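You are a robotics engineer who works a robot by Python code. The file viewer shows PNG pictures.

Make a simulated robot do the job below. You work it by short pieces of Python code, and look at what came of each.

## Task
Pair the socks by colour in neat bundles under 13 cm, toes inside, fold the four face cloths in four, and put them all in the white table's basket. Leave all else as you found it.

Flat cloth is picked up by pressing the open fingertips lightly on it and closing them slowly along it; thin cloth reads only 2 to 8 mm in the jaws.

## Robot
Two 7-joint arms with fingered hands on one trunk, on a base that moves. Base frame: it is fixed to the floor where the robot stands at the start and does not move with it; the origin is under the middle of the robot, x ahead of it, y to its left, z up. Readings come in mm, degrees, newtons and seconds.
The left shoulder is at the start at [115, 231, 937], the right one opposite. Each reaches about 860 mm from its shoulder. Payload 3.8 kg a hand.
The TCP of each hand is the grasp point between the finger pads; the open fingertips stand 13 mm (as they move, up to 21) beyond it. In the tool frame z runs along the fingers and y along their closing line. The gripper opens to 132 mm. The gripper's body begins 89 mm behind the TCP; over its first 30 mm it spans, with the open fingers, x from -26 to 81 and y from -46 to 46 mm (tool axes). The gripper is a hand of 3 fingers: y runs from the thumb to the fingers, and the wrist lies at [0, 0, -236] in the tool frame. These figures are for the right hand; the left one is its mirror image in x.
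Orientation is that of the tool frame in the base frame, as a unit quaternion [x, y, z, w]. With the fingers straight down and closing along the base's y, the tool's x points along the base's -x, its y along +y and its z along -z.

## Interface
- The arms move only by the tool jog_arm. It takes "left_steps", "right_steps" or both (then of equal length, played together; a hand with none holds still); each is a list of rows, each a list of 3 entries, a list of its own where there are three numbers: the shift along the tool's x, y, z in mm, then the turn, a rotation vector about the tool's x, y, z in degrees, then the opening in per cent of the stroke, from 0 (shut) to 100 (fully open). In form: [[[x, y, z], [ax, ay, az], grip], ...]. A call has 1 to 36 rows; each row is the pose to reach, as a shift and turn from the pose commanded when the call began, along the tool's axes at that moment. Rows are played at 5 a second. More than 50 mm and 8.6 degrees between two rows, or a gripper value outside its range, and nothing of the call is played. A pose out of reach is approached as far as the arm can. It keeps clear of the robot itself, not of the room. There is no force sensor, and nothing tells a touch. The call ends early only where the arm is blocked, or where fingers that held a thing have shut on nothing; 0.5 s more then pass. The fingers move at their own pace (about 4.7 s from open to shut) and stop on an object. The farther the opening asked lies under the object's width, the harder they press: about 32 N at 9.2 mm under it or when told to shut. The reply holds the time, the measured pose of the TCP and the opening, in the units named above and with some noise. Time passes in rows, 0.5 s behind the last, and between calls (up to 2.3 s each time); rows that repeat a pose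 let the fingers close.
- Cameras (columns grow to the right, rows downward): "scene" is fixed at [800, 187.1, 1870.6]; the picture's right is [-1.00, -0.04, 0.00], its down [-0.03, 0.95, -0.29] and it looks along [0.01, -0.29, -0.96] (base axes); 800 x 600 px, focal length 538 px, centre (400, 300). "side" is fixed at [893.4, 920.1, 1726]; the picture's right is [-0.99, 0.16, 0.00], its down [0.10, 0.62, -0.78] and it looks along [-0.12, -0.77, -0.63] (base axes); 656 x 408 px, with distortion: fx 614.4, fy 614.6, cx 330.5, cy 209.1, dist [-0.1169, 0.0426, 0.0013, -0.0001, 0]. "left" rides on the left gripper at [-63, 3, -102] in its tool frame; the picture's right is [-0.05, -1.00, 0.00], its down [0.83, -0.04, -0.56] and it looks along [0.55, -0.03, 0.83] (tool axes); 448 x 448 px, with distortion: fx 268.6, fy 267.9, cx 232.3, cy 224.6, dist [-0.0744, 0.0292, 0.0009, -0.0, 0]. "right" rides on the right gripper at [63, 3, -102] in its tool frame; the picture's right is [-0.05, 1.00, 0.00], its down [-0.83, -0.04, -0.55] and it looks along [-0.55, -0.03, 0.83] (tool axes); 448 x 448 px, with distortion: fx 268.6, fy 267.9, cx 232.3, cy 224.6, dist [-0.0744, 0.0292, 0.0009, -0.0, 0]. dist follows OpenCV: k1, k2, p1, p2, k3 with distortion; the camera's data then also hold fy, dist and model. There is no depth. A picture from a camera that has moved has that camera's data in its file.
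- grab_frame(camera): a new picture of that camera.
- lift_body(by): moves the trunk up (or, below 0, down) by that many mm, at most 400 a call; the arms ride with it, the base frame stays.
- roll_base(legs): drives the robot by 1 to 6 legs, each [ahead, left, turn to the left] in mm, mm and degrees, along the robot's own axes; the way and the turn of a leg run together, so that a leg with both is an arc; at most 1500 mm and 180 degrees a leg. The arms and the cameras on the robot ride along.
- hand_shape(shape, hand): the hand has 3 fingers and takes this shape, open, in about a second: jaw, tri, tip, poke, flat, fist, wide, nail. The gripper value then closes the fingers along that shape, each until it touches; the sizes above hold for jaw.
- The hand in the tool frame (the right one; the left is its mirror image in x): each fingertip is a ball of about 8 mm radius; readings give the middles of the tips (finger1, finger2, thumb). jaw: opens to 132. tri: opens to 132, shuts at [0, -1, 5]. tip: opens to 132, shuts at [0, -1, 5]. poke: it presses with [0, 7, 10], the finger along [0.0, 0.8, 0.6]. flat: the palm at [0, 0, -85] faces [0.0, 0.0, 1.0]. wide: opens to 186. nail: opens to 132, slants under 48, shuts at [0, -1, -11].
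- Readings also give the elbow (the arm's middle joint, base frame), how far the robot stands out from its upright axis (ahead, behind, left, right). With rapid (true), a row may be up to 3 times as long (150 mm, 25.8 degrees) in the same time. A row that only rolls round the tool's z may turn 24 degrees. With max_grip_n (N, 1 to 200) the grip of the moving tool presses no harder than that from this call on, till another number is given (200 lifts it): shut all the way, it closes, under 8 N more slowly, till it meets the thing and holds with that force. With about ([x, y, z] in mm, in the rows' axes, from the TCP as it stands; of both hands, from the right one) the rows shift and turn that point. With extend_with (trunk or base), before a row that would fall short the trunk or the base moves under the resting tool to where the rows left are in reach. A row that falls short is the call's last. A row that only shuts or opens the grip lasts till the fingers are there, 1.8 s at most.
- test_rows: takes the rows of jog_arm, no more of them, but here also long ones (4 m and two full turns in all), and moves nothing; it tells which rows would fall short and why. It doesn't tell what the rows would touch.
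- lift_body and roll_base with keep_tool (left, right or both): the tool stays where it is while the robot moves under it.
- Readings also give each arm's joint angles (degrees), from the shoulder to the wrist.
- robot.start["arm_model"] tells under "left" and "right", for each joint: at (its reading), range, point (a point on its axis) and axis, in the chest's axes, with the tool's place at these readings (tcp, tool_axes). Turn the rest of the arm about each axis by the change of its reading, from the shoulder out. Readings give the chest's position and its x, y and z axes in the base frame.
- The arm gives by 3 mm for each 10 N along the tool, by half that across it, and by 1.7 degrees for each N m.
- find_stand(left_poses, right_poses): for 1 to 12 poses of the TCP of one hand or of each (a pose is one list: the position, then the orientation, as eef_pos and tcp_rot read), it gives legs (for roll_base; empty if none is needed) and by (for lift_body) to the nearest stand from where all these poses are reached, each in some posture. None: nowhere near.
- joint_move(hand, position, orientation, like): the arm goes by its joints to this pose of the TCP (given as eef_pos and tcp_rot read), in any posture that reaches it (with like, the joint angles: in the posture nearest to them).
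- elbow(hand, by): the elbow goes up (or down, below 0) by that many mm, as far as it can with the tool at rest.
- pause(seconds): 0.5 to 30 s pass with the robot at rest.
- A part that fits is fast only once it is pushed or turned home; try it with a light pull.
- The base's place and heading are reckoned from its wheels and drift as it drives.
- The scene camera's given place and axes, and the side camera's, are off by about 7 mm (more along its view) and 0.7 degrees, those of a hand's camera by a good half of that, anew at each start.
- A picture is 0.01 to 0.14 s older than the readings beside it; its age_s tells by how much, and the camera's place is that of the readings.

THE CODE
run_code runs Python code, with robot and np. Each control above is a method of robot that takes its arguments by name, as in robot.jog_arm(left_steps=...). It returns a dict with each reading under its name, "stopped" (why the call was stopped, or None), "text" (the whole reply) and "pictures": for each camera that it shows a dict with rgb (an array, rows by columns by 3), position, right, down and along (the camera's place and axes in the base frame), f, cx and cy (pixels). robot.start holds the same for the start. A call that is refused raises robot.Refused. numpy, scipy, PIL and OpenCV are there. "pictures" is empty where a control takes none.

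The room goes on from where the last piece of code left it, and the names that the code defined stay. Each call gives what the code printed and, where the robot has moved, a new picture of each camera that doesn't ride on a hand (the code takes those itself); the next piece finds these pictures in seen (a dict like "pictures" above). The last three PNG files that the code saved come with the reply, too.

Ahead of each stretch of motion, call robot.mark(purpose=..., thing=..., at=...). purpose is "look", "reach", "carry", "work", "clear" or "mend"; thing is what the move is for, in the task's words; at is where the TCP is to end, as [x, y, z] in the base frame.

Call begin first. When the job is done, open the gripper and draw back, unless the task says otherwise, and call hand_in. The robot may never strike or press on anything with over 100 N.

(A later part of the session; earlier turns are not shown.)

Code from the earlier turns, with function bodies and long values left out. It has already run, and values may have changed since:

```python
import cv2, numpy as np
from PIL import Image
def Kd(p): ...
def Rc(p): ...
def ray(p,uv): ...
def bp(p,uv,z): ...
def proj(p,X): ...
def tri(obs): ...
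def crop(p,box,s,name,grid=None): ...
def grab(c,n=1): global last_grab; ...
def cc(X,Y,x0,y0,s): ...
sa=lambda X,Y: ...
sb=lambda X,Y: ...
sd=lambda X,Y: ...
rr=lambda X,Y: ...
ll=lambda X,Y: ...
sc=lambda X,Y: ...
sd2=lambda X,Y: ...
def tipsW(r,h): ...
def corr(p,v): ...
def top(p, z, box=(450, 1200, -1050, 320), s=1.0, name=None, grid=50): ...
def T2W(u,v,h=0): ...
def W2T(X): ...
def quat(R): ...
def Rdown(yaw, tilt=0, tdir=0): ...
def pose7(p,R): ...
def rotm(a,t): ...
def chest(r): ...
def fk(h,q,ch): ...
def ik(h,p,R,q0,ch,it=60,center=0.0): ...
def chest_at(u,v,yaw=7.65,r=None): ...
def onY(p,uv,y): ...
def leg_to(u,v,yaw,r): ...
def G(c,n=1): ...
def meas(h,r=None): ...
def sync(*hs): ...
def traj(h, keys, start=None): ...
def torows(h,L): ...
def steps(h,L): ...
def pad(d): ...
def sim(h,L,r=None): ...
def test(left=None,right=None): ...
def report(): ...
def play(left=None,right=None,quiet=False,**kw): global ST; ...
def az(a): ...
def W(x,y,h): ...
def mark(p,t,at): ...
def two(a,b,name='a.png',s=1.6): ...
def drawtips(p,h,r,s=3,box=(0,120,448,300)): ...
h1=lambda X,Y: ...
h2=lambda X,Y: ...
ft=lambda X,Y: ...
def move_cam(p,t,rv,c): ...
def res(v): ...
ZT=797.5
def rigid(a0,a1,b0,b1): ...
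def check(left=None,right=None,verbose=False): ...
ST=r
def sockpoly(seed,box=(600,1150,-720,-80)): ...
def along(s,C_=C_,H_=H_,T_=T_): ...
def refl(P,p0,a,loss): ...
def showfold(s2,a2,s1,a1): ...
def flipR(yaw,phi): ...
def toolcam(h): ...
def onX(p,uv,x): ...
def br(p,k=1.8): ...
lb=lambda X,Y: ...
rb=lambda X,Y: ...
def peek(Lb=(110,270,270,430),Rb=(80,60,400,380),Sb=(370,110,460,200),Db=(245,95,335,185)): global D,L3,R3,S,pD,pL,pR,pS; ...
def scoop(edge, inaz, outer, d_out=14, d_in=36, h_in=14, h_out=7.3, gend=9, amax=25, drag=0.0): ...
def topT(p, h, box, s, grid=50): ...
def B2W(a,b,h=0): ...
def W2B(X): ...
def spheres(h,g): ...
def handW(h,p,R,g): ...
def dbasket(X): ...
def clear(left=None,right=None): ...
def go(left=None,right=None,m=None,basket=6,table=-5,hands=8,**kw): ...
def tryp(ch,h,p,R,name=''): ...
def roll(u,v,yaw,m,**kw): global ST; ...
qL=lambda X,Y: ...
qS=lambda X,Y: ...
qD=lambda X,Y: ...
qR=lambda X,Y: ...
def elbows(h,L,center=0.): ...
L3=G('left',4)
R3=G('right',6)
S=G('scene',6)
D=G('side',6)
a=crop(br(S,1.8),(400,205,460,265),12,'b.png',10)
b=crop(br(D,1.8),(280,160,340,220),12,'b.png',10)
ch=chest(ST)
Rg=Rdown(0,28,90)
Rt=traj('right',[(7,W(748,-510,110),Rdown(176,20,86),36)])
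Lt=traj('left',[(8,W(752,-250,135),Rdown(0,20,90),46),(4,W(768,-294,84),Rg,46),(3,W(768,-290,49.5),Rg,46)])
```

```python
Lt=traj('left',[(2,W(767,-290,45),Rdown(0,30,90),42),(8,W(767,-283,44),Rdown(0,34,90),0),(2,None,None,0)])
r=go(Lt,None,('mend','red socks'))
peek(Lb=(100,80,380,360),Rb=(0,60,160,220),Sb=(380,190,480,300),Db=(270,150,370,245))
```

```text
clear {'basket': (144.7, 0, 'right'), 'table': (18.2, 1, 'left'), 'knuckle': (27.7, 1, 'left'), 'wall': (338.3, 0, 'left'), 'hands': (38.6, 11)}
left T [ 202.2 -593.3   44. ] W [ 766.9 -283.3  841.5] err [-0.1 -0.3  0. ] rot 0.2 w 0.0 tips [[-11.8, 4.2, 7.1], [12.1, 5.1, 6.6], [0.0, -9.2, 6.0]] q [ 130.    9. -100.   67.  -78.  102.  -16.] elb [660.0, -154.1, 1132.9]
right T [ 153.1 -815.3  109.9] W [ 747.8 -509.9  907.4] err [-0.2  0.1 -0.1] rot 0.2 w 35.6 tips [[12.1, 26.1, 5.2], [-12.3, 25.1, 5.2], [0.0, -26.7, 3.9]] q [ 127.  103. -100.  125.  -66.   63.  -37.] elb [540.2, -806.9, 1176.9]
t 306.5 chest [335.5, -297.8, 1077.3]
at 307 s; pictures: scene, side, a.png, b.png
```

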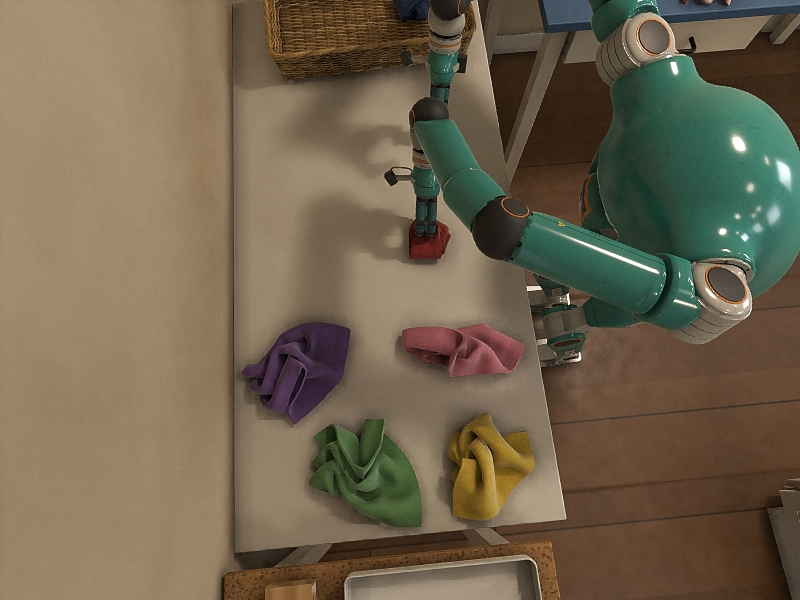

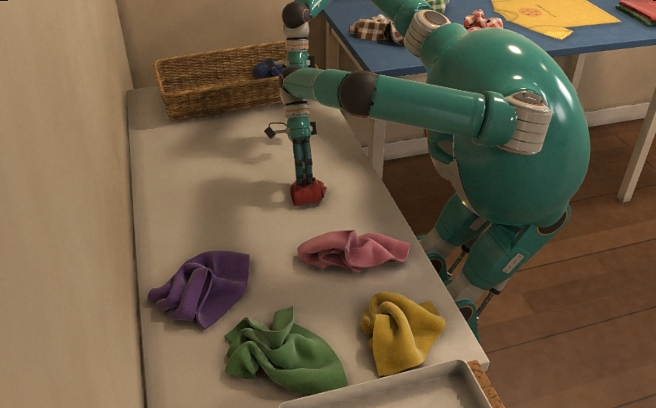

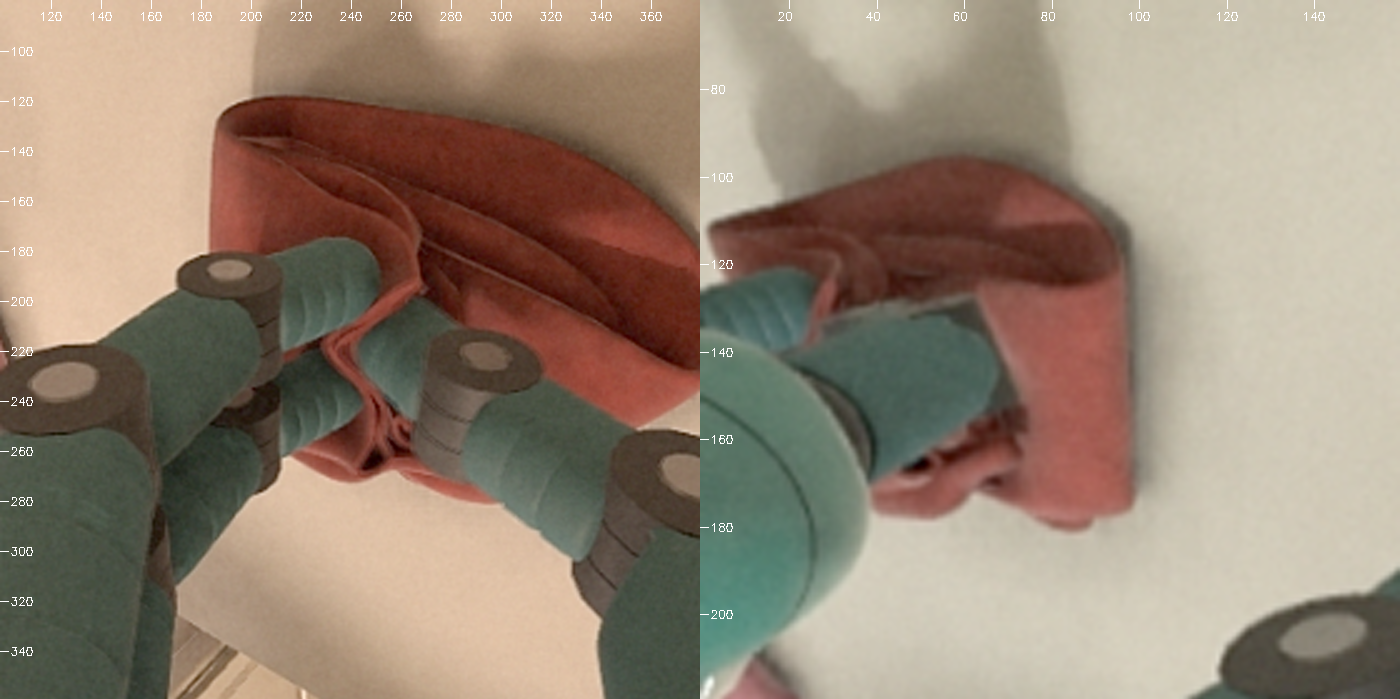

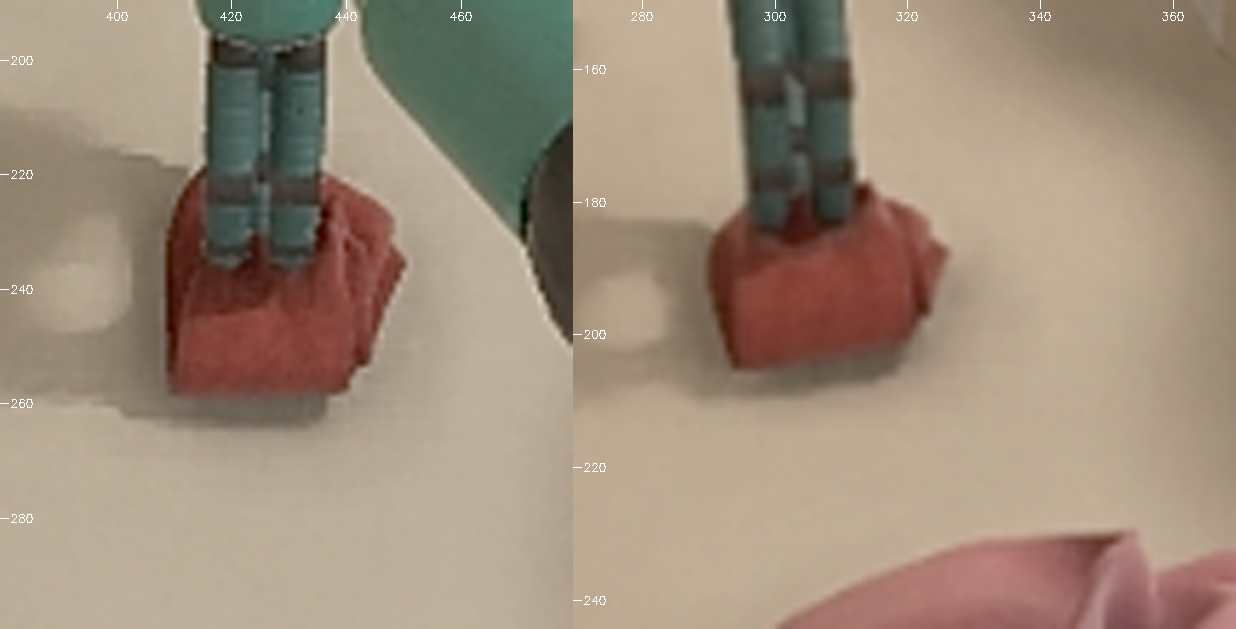

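```python
Lt=traj('left',[(3,W(766,-256,80),Rdown(0,12,90),0),(4,W(763,-205,82),Rdown(0,20,270),0),(4,W(760,-172,50),Rdown(0,48,270),0)])
Rt=traj('right',[(4,W(748,-500,110),None,36),(8,W(748,-318,104),Rdown(178,8,88),36)])
r=go(Lt,Rt,('mend','red socks','left'))
peek(Lb=(140,60,420,340),Rb=(40,20,320,300),Sb=(380,190,480,300),Db=(270,150,370,245))
```

```text
clear {'basket': (146.1, 0, 'right'), 'table': (31.2, 10, 'left'), 'knuckle': (31.3, 10, 'left'), 'wall': (312.4, 10, 'left'), 'hands': (75.4, 0)}
left T [ 210.6 -482.    49.3] W [ 760.4 -171.9  846.8] err [ 0.4  0.1 -0.7] rot 0.2 w 0.0 tips [[-12.3, 4.4, 5.9], [12.2, 5.0, 6.1], [0.1, -5.6, 3.7]] q [ 90.  72. -70. 106. -54.  48. -61.] elb [543.1, 202.0, 1059.9]
right T [ 178.6 -624.4  104.1] W [ 747.6 -317.3  901.6] err [-0.4  0.7  0.1] rot 0.2 w 35.6 tips [[12.1, 26.1, 5.2], [-12.3, 25.1, 5.2], [0.0, -26.7, 3.9]] q [134.  62. -98. 115. -72.  66.  -4.] elb [688.9, -633.8, 1210.0]
t 309.9 chest [335.1, -297.8, 1077.9]
at 311 s; pictures: scene, side, a.png, b.png
```

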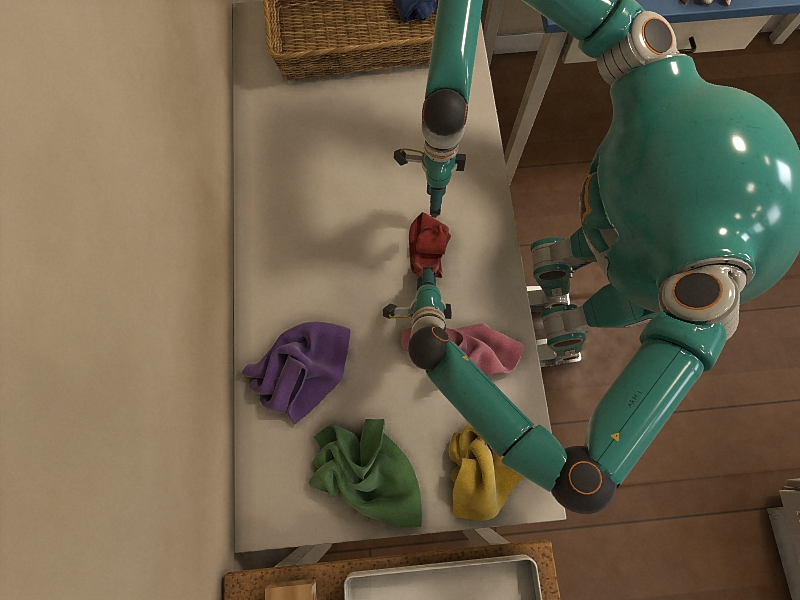

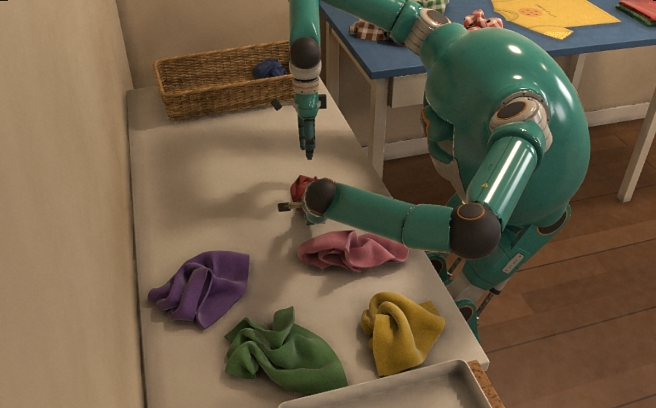

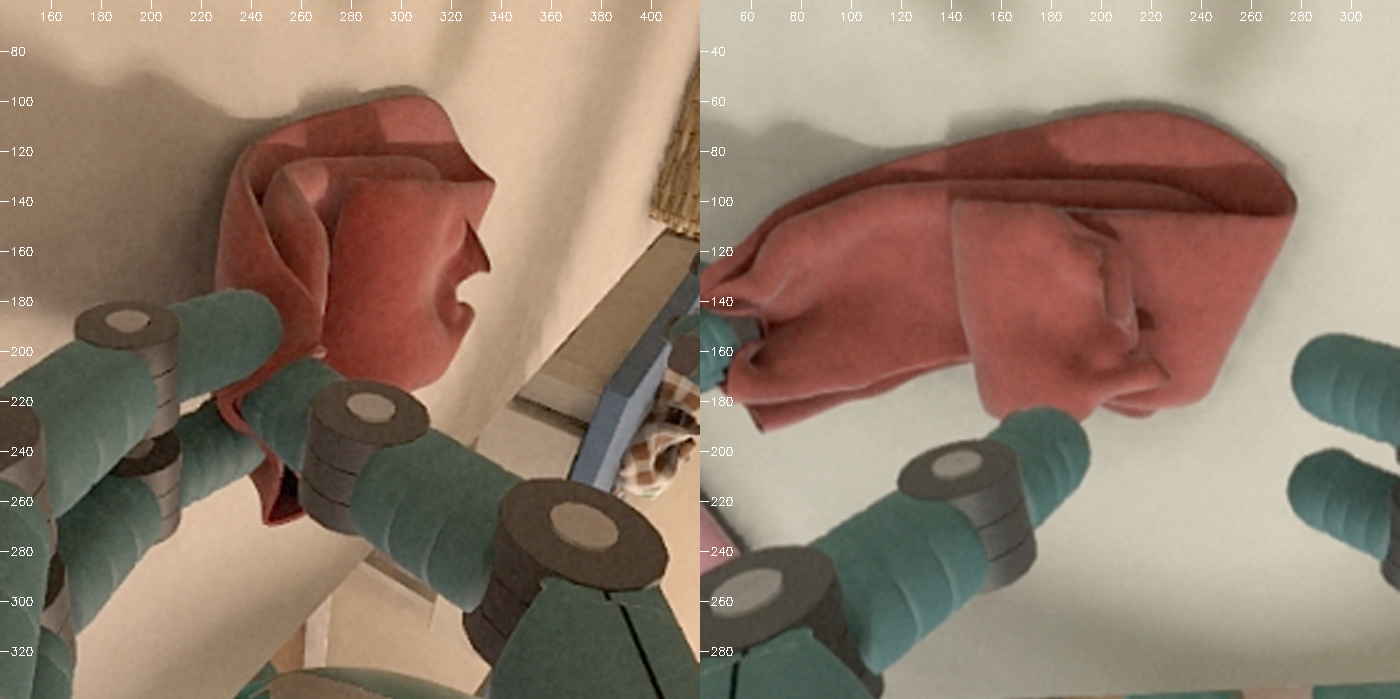

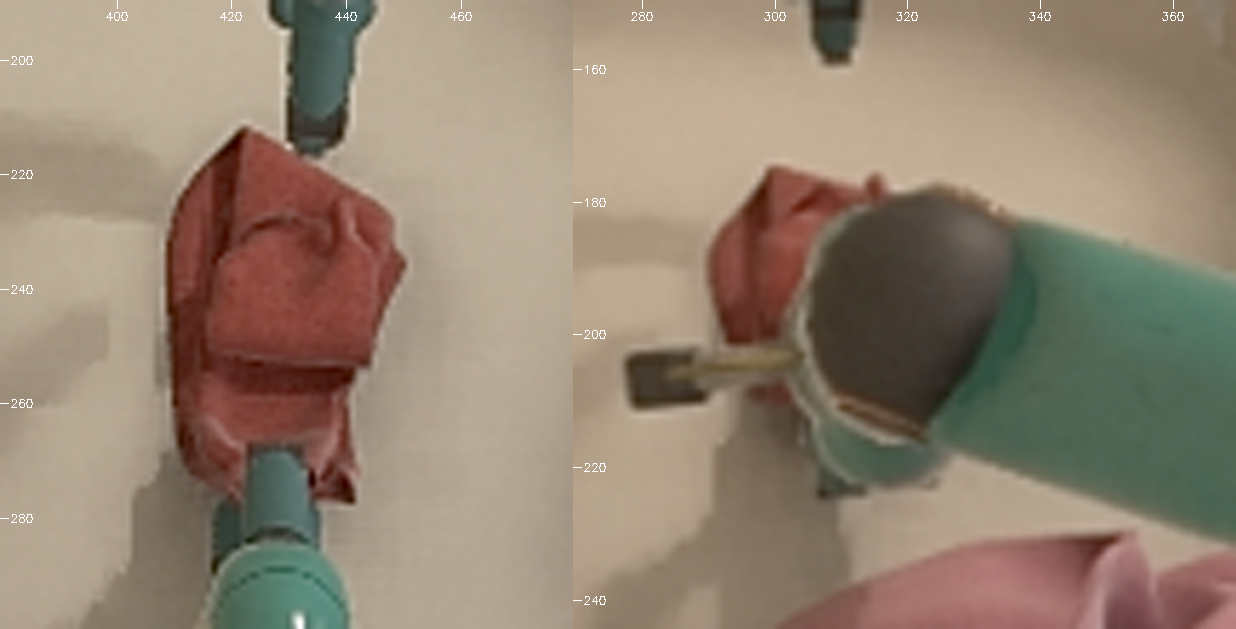

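```python
for nm,r_,s_,l_ in [('horn',(227,171),(439.5,224),(329,186)),('fold out',(141,100),(415.5,250.5),(281,131)),('front',(212,140),(431,227),(327,165))]:
    X,e=tri([(R3,r_),(S,s_)]); X2,e2=tri([(R3,r_),(L3,l_)]); print(nm,X[:2].round(),round(X[2]-ZT),e,X2[:2].round(),round(X2[2]-ZT),e2)
Rq=Rdown(178,7,88)
Rt=traj('right',[(3,W(746,-284,66),Rq,42),(3,W(746,-281,42),Rq,42),(9,W(748,-261,40),Rq,0),(2,W(749,-258,38),None,0)])
print(clear(None,Rt))
```

```text
horn [ 734. -300.] 34 [0.6, 0.6] [ 734. -301.] 38 [0.5, 0.5]
fold out [ 783. -243.] 20 [0.4, 0.4] [ 783. -243.] 19 [1.0, 1.0]
front [ 753. -292.] 31 [1.5, 1.5] [ 755. -292.] 35 [1.0, 1.0]
{'basket': (347.0, 0, 'right'), 'table': (23.8, 16, 'right'), 'knuckle': (31.3, 0, 'left'), 'wall': (312.4, 0, 'left'), 'hands': (25.5, 16)}
at 311 s; pictures: none, as the robot has not moved
```

```python
Rt=traj('right',[(3,W(746,-286,64),Rq,44),(3,W(746,-282,38.5),Rq,44),(9,W(748,-261,37),Rq,0),(1,None,None,0)])
r=go(None,Rt,('work','red socks'))
peek(Lb=(140,60,420,340),Rb=(80,60,400,380),Sb=(380,190,480,300),Db=(270,150,370,245))
```

```text
clear {'basket': (346.0, 0, 'right'), 'table': (21.8, 6, 'right'), 'knuckle': (31.3, 0, 'left'), 'wall': (312.4, 0, 'left'), 'hands': (28.4, 15)}
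left T [ 210.4 -482.1   49.7] W [ 760.2 -172.   847.2] err [ 0.2 -0.  -0.3] rot 0.3 w 0.0 tips [[-12.3, 4.4, 5.9], [12.2, 5.0, 6.1], [0.1, -5.6, 3.7]] q [ 90.  72. -70. 106. -54.  48. -61.] elb [544.0, 201.9, 1060.1]
right T [ 186.2 -568.9   36.8] W [ 747.8 -261.2  834.3] err [-0.2 -0.2 -0.2] rot 0.2 w 5.6 tips [[12.2, 6.6, 2.9], [-12.5, 8.6, 4.1], [0.0, -4.0, 0.5]] q [ 129.   48. -101.  109.  -79.   60.    2.] elb [717.9, -567.9, 1178.2]
t 314.5 chest [334.9, -297.7, 1077.9]
at 315 s; pictures: scene, side, a.png, b.png
```

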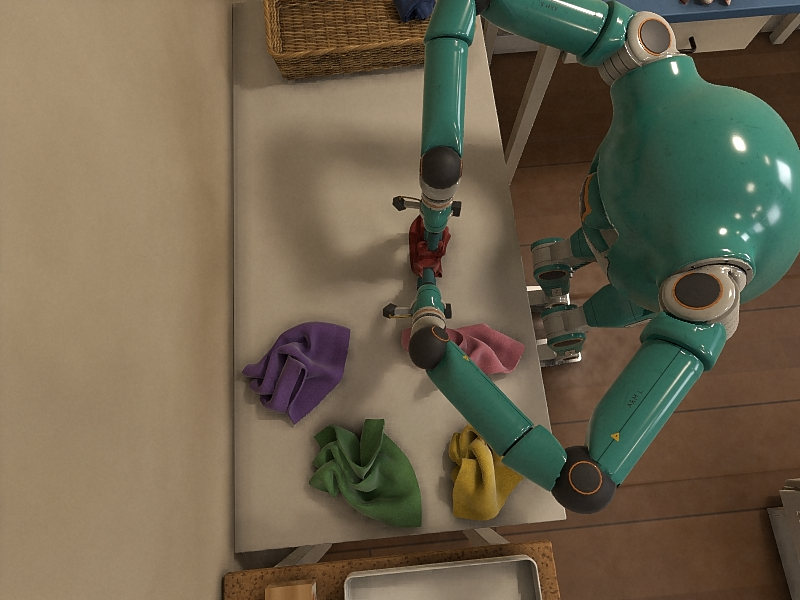

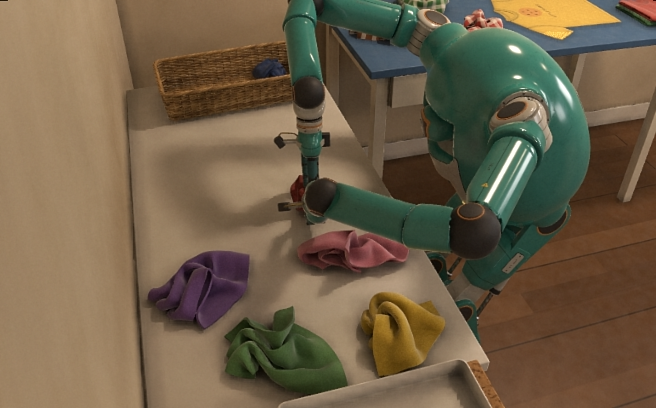

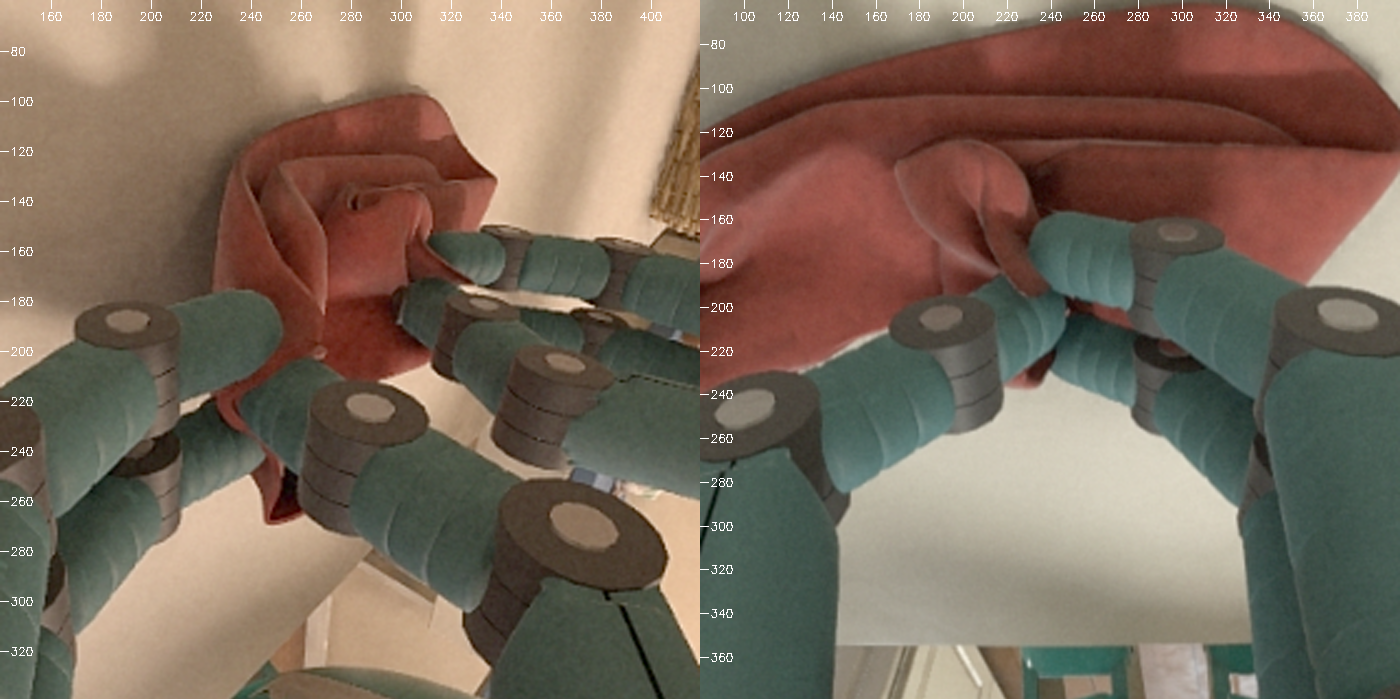

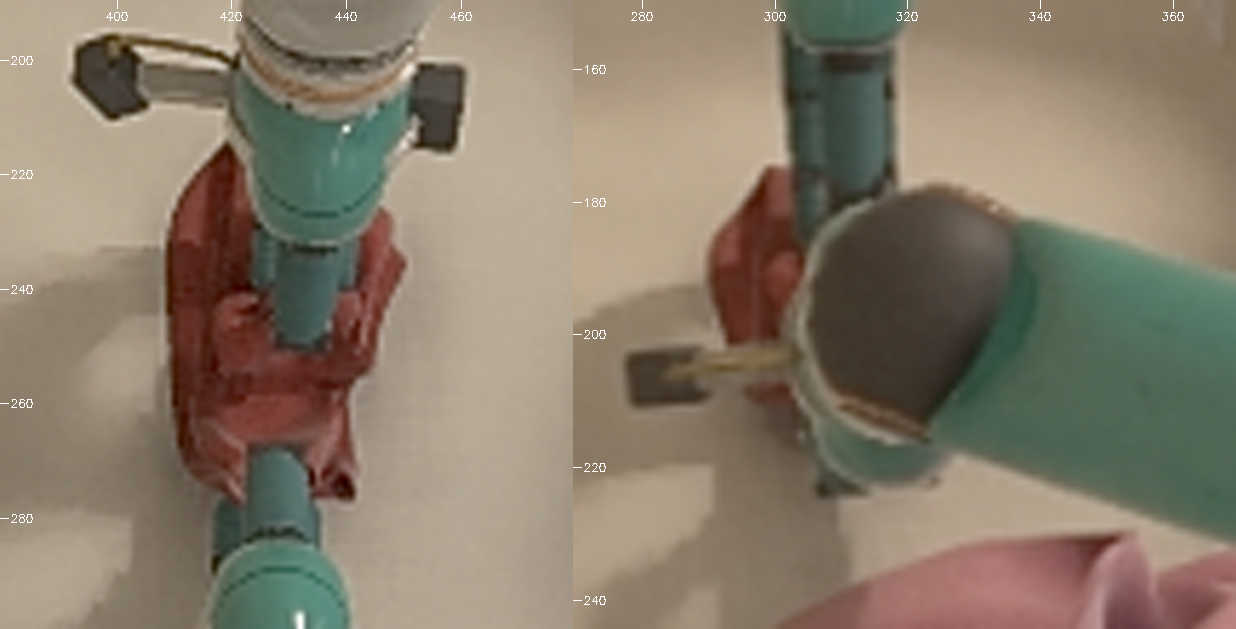

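```python
Rt=traj('right',[(3,W(748,-260,37),None,16),(3,W(748,-266,72),None,22),(4,W(748,-330,108),Rdown(178,10,88),36)])
r=go(None,Rt,('clear','red socks'))
peek(Lb=(140,60,420,340),Rb=(40,20,320,300),Sb=(380,190,480,300),Db=(270,150,370,245))
```

```text
clear {'basket': (325.2, 9, 'right'), 'table': (22.1, 2, 'right'), 'knuckle': (31.3, 0, 'left'), 'wall': (312.4, 0, 'left'), 'hands': (24.1, 2)}
left T [ 210.4 -482.    49.8] W [ 760.2 -171.9  847.3] err [ 0.2  0.1 -0.2] rot 0.2 w 0.0 tips [[-12.3, 4.4, 5.9], [12.2, 5.0, 6.1], [0.1, -5.6, 3.7]] q [ 90.  72. -70. 106. -54.  48. -60.] elb [544.0, 203.1, 1059.1]
right T [ 177.1 -637.   108.6] W [ 747.8 -330.   906.1] err [-0.2  0.   0.6] rot 0.2 w 35.6 tips [[11.8, 26.3, 4.9], [-12.2, 26.4, 5.1], [0.1, -26.4, 4.3]] q [134.  66. -97. 118. -72.  65.  -6.] elb [681.1, -655.2, 1208.1]
t 317.4 chest [335.4, -297.5, 1076.3]
at 317 s; pictures: scene, side, a.png, b.png
```

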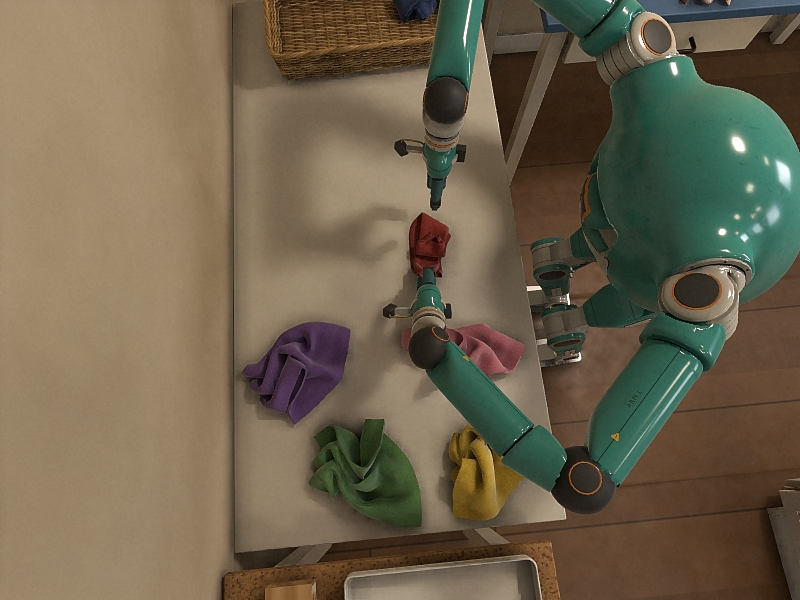

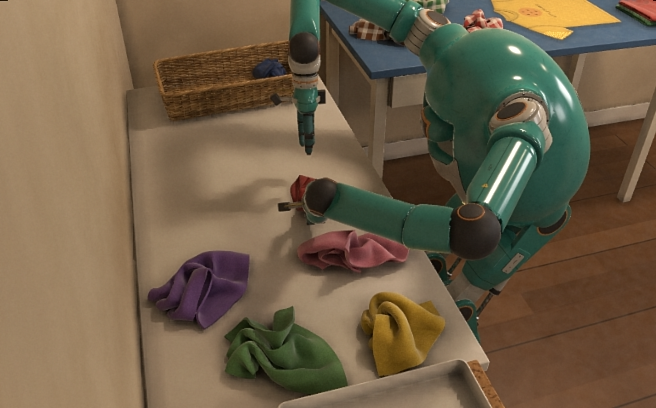

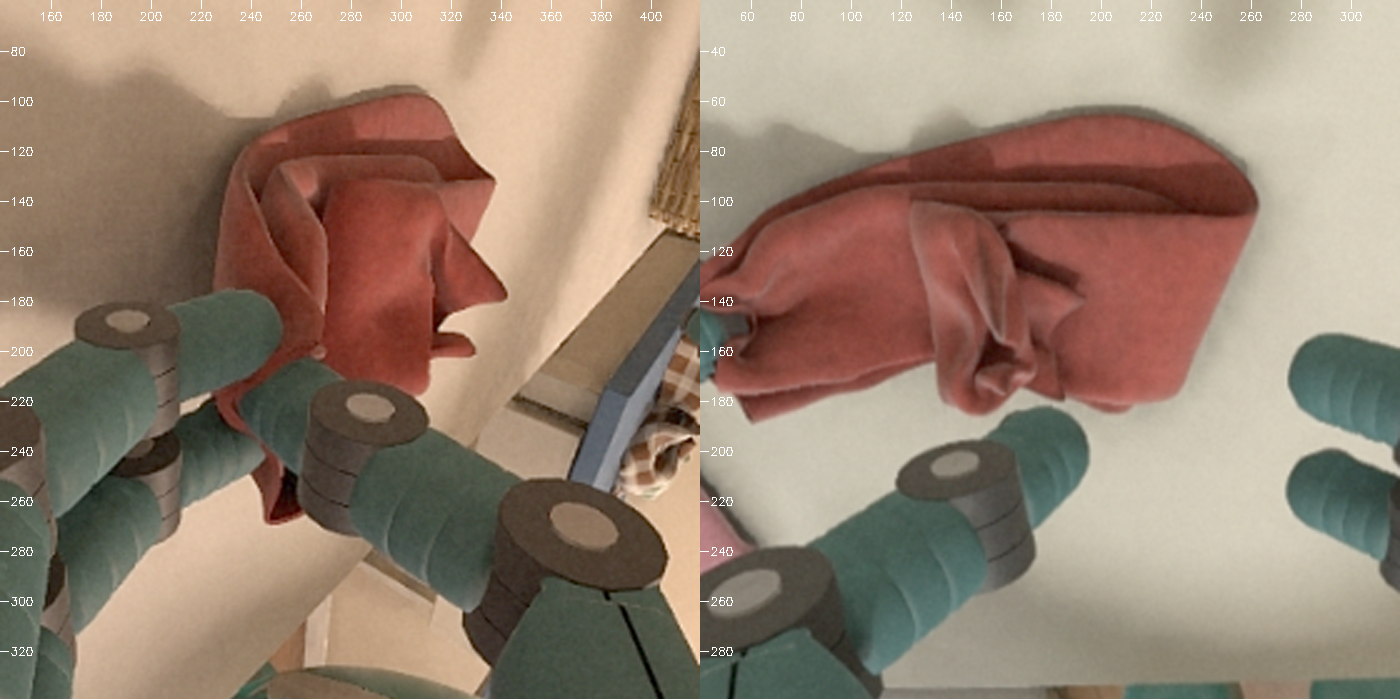

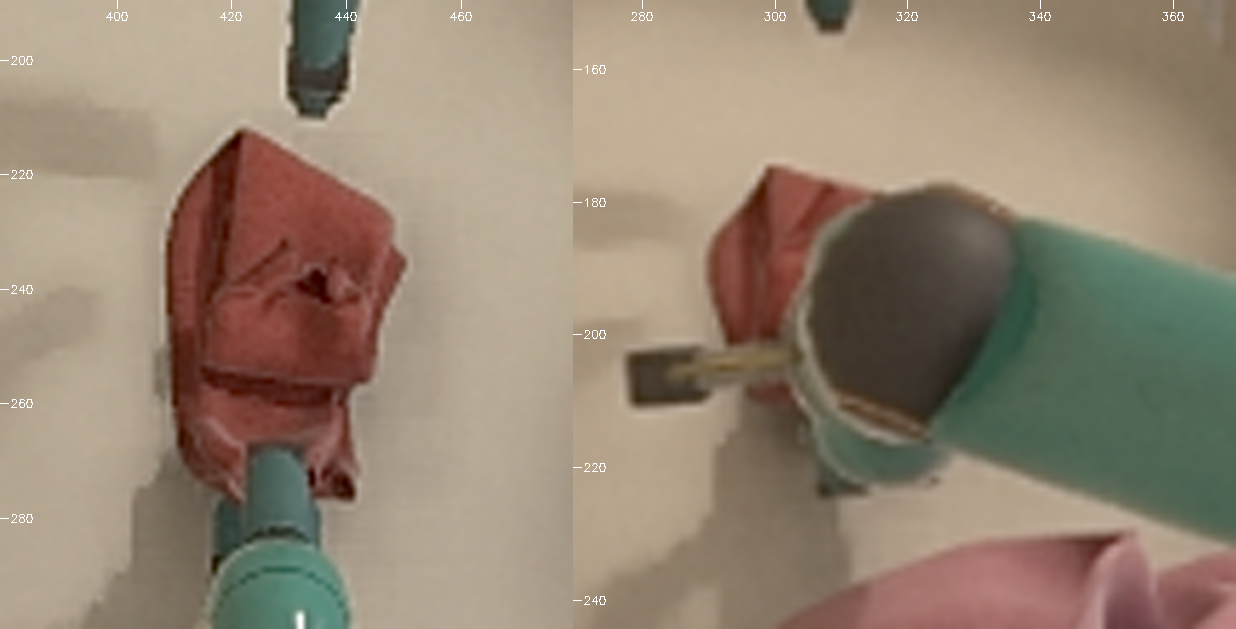

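```python
Rt=traj('right',[(8,W(745,-585,125),Rdown(178,14,88),70)])
Lt=traj('left',[(2,W(760,-178,62),Rdown(0,38,270),0),(4,W(758,-215,94),Rdown(0,8,270),0),(4,W(755,-278,88),Rdown(0,22,90),0),(3,W(752,-316,58),Rdown(0,40,90),0),(2,W(751,-324,42),Rdown(0,42,90),0)])
elbows('left',Lt); elbows('right',Rt)
r=go(Lt,Rt,('work','red socks','left'))
peek(Lb=(100,60,400,360),Rb=(0,60,160,220),Sb=(380,190,480,300),Db=(270,150,370,245))
```

```text
left lowest elbow 0 [ 53.4 -89.1 276.3] [ 95.  72. -73. 108. -59.  50. -54.] max err 0.0
right lowest elbow 7 [ -129.6 -1091.6   374.8] [ 129.  110. -100.  121.  -66.   75.  -47.] max err 0.0
clear {'basket': (79.0, 7, 'right'), 'table': (23.6, 14, 'left'), 'knuckle': (26.3, 14, 'left'), 'wall': (313.6, 0, 'left'), 'hands': (8.2, 14)}
left T [ 180.7 -632.    41.8] W [ 750.7 -324.5  839.3] err [-0.3 -0.5 -0.2] rot 0.3 w 0.0 tips [[-11.8, 4.1, 4.8], [12.2, 4.2, 6.2], [0.1, -5.6, 3.7]] q [ 135.   -6. -110.   51.  -70.  105.  -20.] elb [624.2, -234.0, 1121.1]
right T [ 139.8 -889.1  125. ] W [ 744.4 -584.8  922.5] err [-0.6  0.2  0. ] rot 0.2 w 69.6 tips [[12.4, 42.8, 5.5], [-11.7, 42.7, 4.6], [-0.2, -43.2, 4.1]] q [127. 110. -98. 121. -66.  75. -47.] elb [505.0, -821.0, 1173.0]
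t 320.9 chest [335.4, -297.6, 1077.0]
at 322 s; pictures: scene, side, a.png, b.png
```

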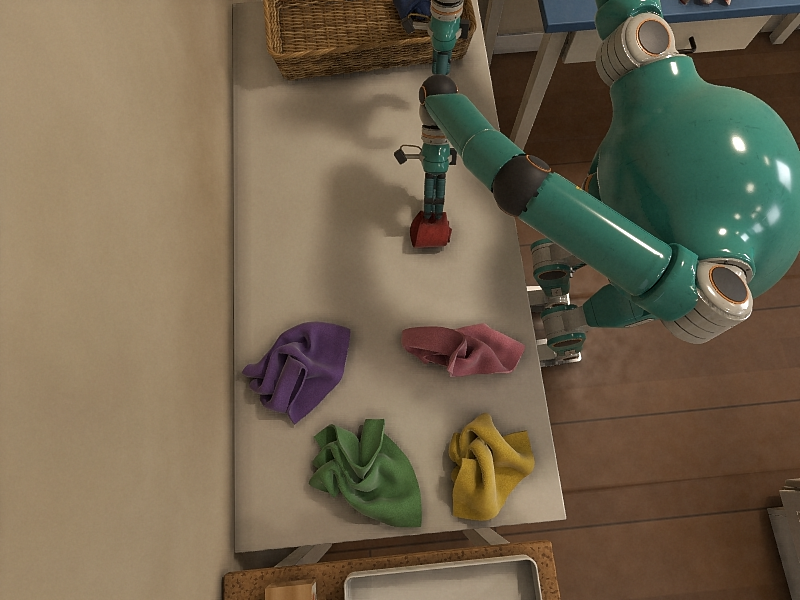

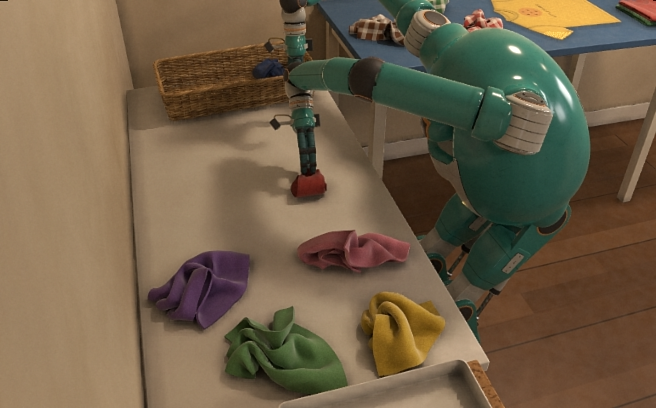

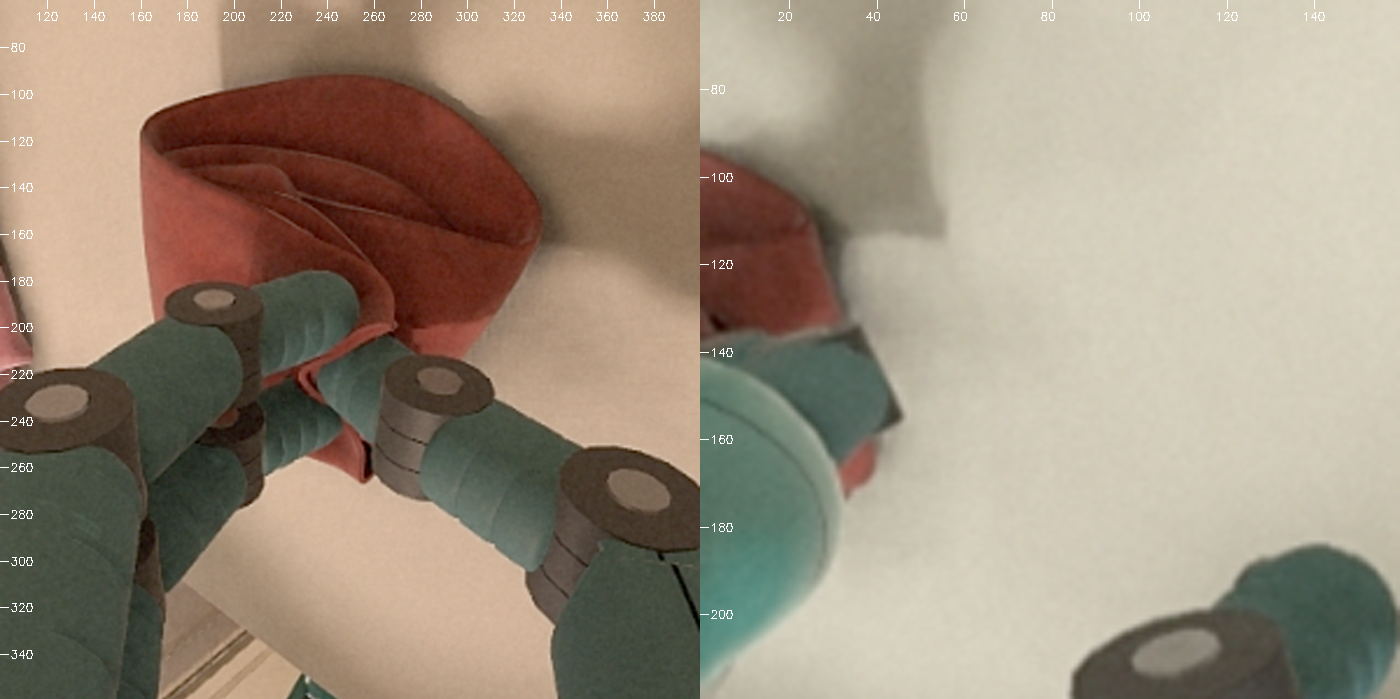

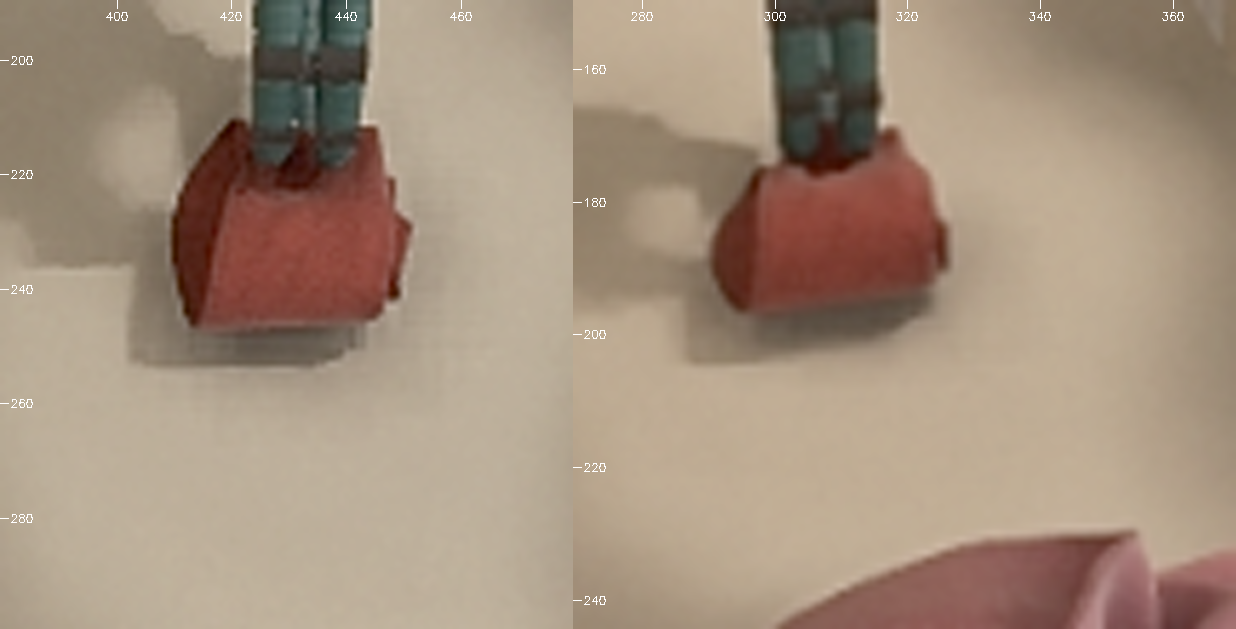

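```python
Lt=traj('left',[(5,W(751,-336,33),Rdown(0,26,90),28),(3,W(751,-342,70),Rdown(0,22,90),32),(3,W(745,-280,125),Rdown(0,10,90),34),(8,W(670,10,200),Rdown(0,4,268),34)])
elbows('left',Lt)
r=go(Lt,None,('clear','red socks'))
Rt=traj('right',[(8,W(752,-335,118),Rdown(172,6,85),118)])
r=go(None,Rt,('reach','red socks'))
peek(Lb=(0,0,448,448),Rb=(100,20,340,260),Sb=(380,190,480,300),Db=(270,150,370,245))
```

```text
left lowest elbow 0 [  75.4 -514.2  331.9] [ 135.   -4. -109.   55.  -69.  102.  -19.] max err 0.0
clear {'basket': (79.0, 0, 'right'), 'table': (10.9, 4, 'left'), 'knuckle': (20.9, 3, 'left'), 'wall': (354.7, 10, 'left'), 'hands': (19.0, 0)}
left T [ 144.3 -290.3  200.1] W [669.2   9.3 997.6] err [-0.8 -0.7  0.1] rot 0.4 w 33.6 tips [[-11.4, 24.2, 5.6], [12.3, 24.8, 5.2], [0.0, -26.0, 3.7]] q [140.  95. -93. 121. -63.  89. -43.] elb [447.0, 225.1, 1209.3]
right T [ 139.8 -889.2  125. ] W [ 744.4 -584.9  922.5] err [-0.6  0.1  0. ] rot 0.2 w 69.6 tips [[12.4, 42.8, 5.5], [-11.7, 42.7, 4.6], [-0.2, -43.2, 4.1]] q [127. 110. -98. 121. -66.  75. -47.] elb [503.9, -820.9, 1173.2]
t 328.7 chest [335.3, -297.6, 1077.0]
clear {'basket': (96.6, 0, 'right'), 'table': (97.6, 6, 'right'), 'knuckle': (114.7, 5, 'right'), 'wall': (358.2, 7, 'right'), 'hands': (235.6, 7)}
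left T [ 145.  -290.1  199.9] W [669.8   9.6 997.4] err [-0.2 -0.4 -0.1] rot 0.4 w 33.6 tips [[-11.4, 24.2, 5.6], [12.3, 24.8, 5.2], [0.0, -26.0, 3.7]] q [140.  95. -93. 121. -63.  89. -43.] elb [446.9, 224.9, 1210.1]
right T [ 180.8 -642.2  118.2] W [ 752.2 -334.6  915.7] err [0.2 0.4 0.2] rot 0.2 w 119.2 tips [[12.4, 67.0, 5.5], [-11.9, 66.9, 5.4], [0.0, -68.2, 3.7]] q [134.  64. -96. 115. -71.  70.   1.] elb [684.1, -643.9, 1212.9]
t 330.9 chest [335.2, -297.8, 1077.4]
at 331 s; pictures: scene, side, a.png, b.png
```

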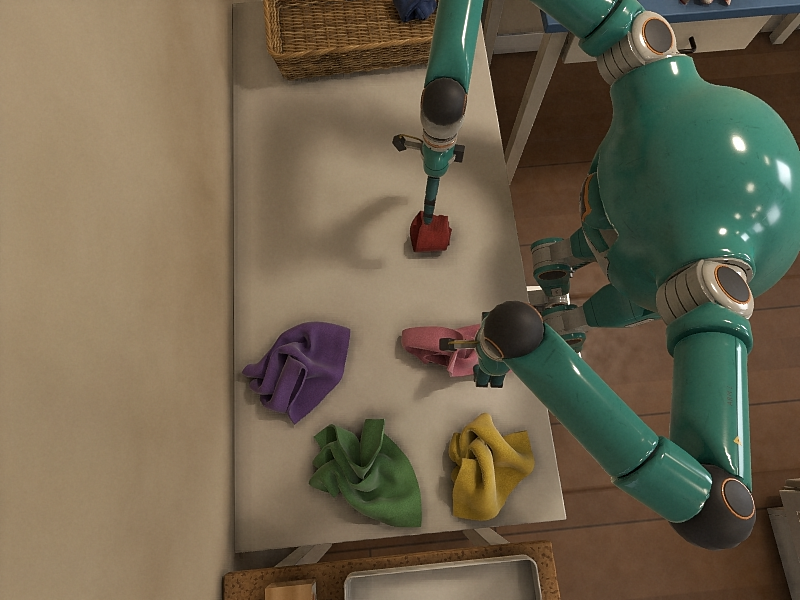

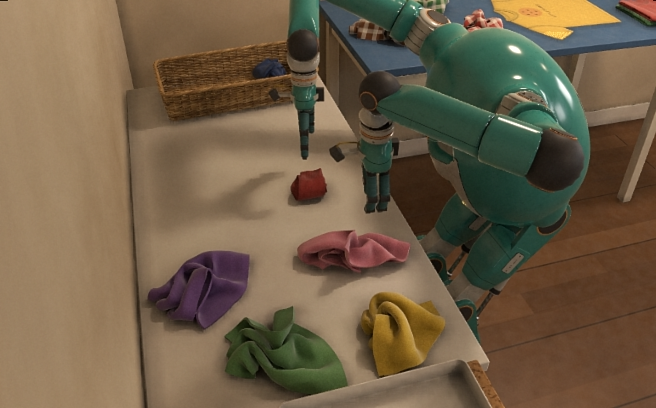

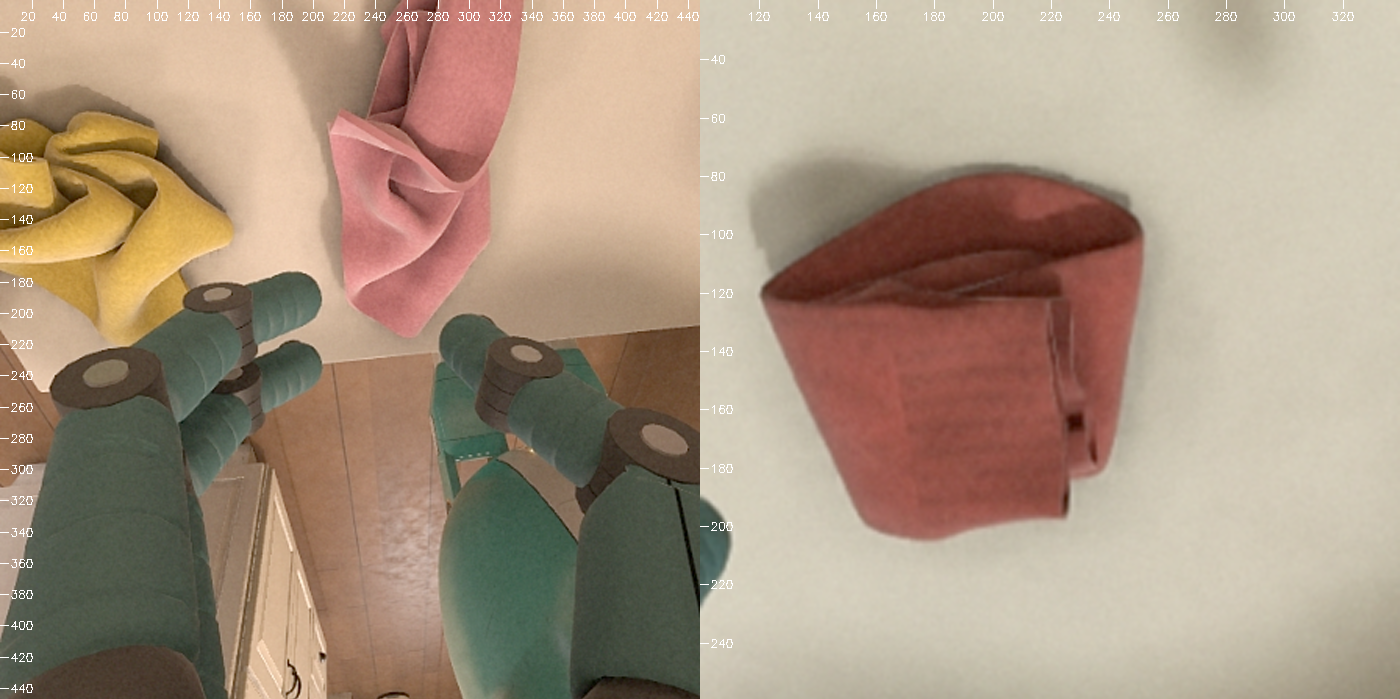

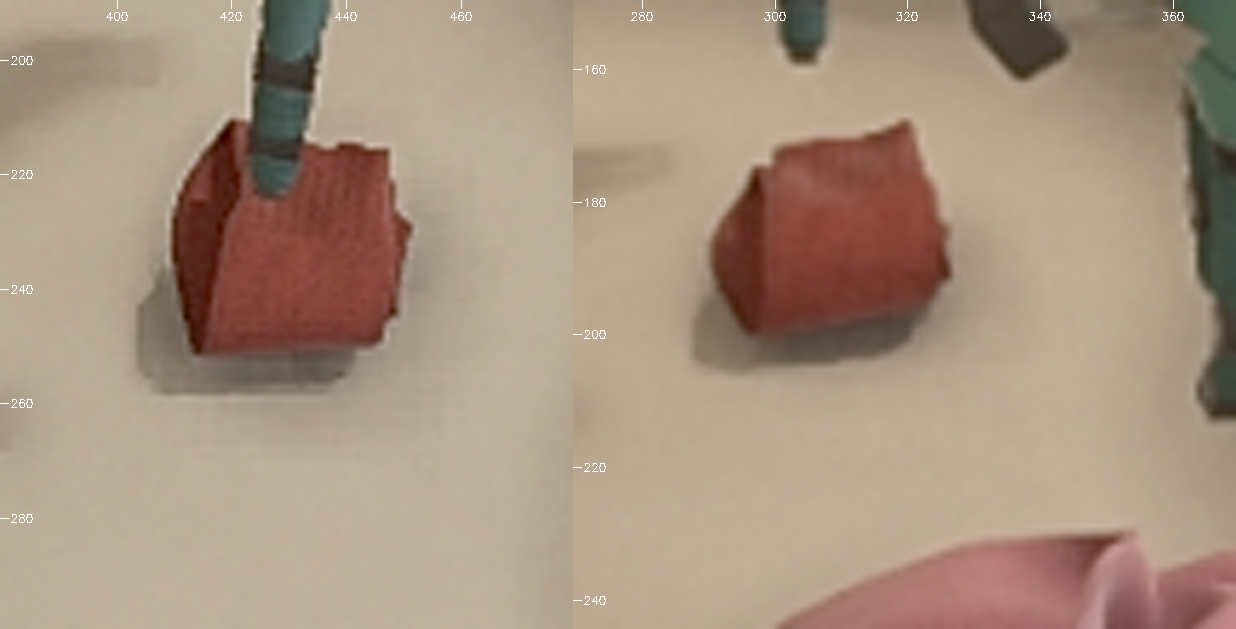

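```python
Rv=Rdown(172)
Rt=traj('right',[(3,W(752,-290,70),Rv,116),(4,W(752,-287,14),Rv,116)])
r=go(None,Rt,('reach','red sock bundle'))
Rt=traj('right',[(14,None,None,46),(2,None,None,46)])
r=go(None,Rt,None,max_grip_n=2)
peek(Lb=(0,0,448,448),Rb=(60,60,400,400),Sb=(380,190,480,300),Db=(270,150,370,245))
```

```text
clear {'basket': (315.3, 0, 'right'), 'table': (1.0, 6, 'right'), 'knuckle': (19.0, 6, 'right'), 'wall': (349.3, 6, 'right'), 'hands': (206.7, 6)}
left T [ 145.  -289.9  199.8] W [669.8   9.8 997.3] err [-0.2 -0.2 -0.2] rot 0.4 w 33.6 tips [[-11.4, 24.2, 5.6], [12.3, 24.8, 5.2], [0.0, -26.0, 3.7]] q [140.  95. -93. 121. -63.  89. -43.] elb [447.1, 224.9, 1209.1]
right T [ 186.9 -595.2   13.9] W [ 752.  -287.2  811.4] err [ 0.  -0.2 -0.1] rot 0.2 w 115.2 tips [[12.1, 65.7, 4.9], [-11.5, 64.9, 5.2], [0.1, -67.2, 3.7]] q [ 128.   46. -102.  107.  -80.   65.    8.] elb [722.0, -559.9, 1167.0]
t 332.7 chest [335.4, -297.6, 1076.9]
clear {'basket': (353.1, 0, 'right'), 'table': (1.0, 0, 'right'), 'knuckle': (19.0, 0, 'right'), 'wall': (349.3, 15, 'right'), 'hands': (206.7, 15)}
left T [ 144.9 -289.9  199.8] W [669.7   9.8 997.3] err [-0.3 -0.2 -0.2] rot 0.4 w 33.6 tips [[-11.4, 24.2, 5.6], [12.3, 24.8, 5.2], [0.0, -26.0, 3.7]] q [140.  95. -93. 121. -63.  89. -43.] elb [447.1, 224.9, 1209.1]
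right T [ 186.9 -595.2   14.4] W [ 752.  -287.2  811.9] err [ 0.  -0.2  0.4] rot 0.0 w 69.2 tips [[12.3, 41.4, 5.0], [-11.9, 43.2, 5.4], [-1.0, -44.7, 3.4]] q [ 128.   46. -102.  107.  -80.   66.    8.] elb [722.0, -559.9, 1167.0]
t 338.6 chest [335.3, -297.6, 1076.9]
at 340 s; pictures: scene, side, a.png, b.png
```

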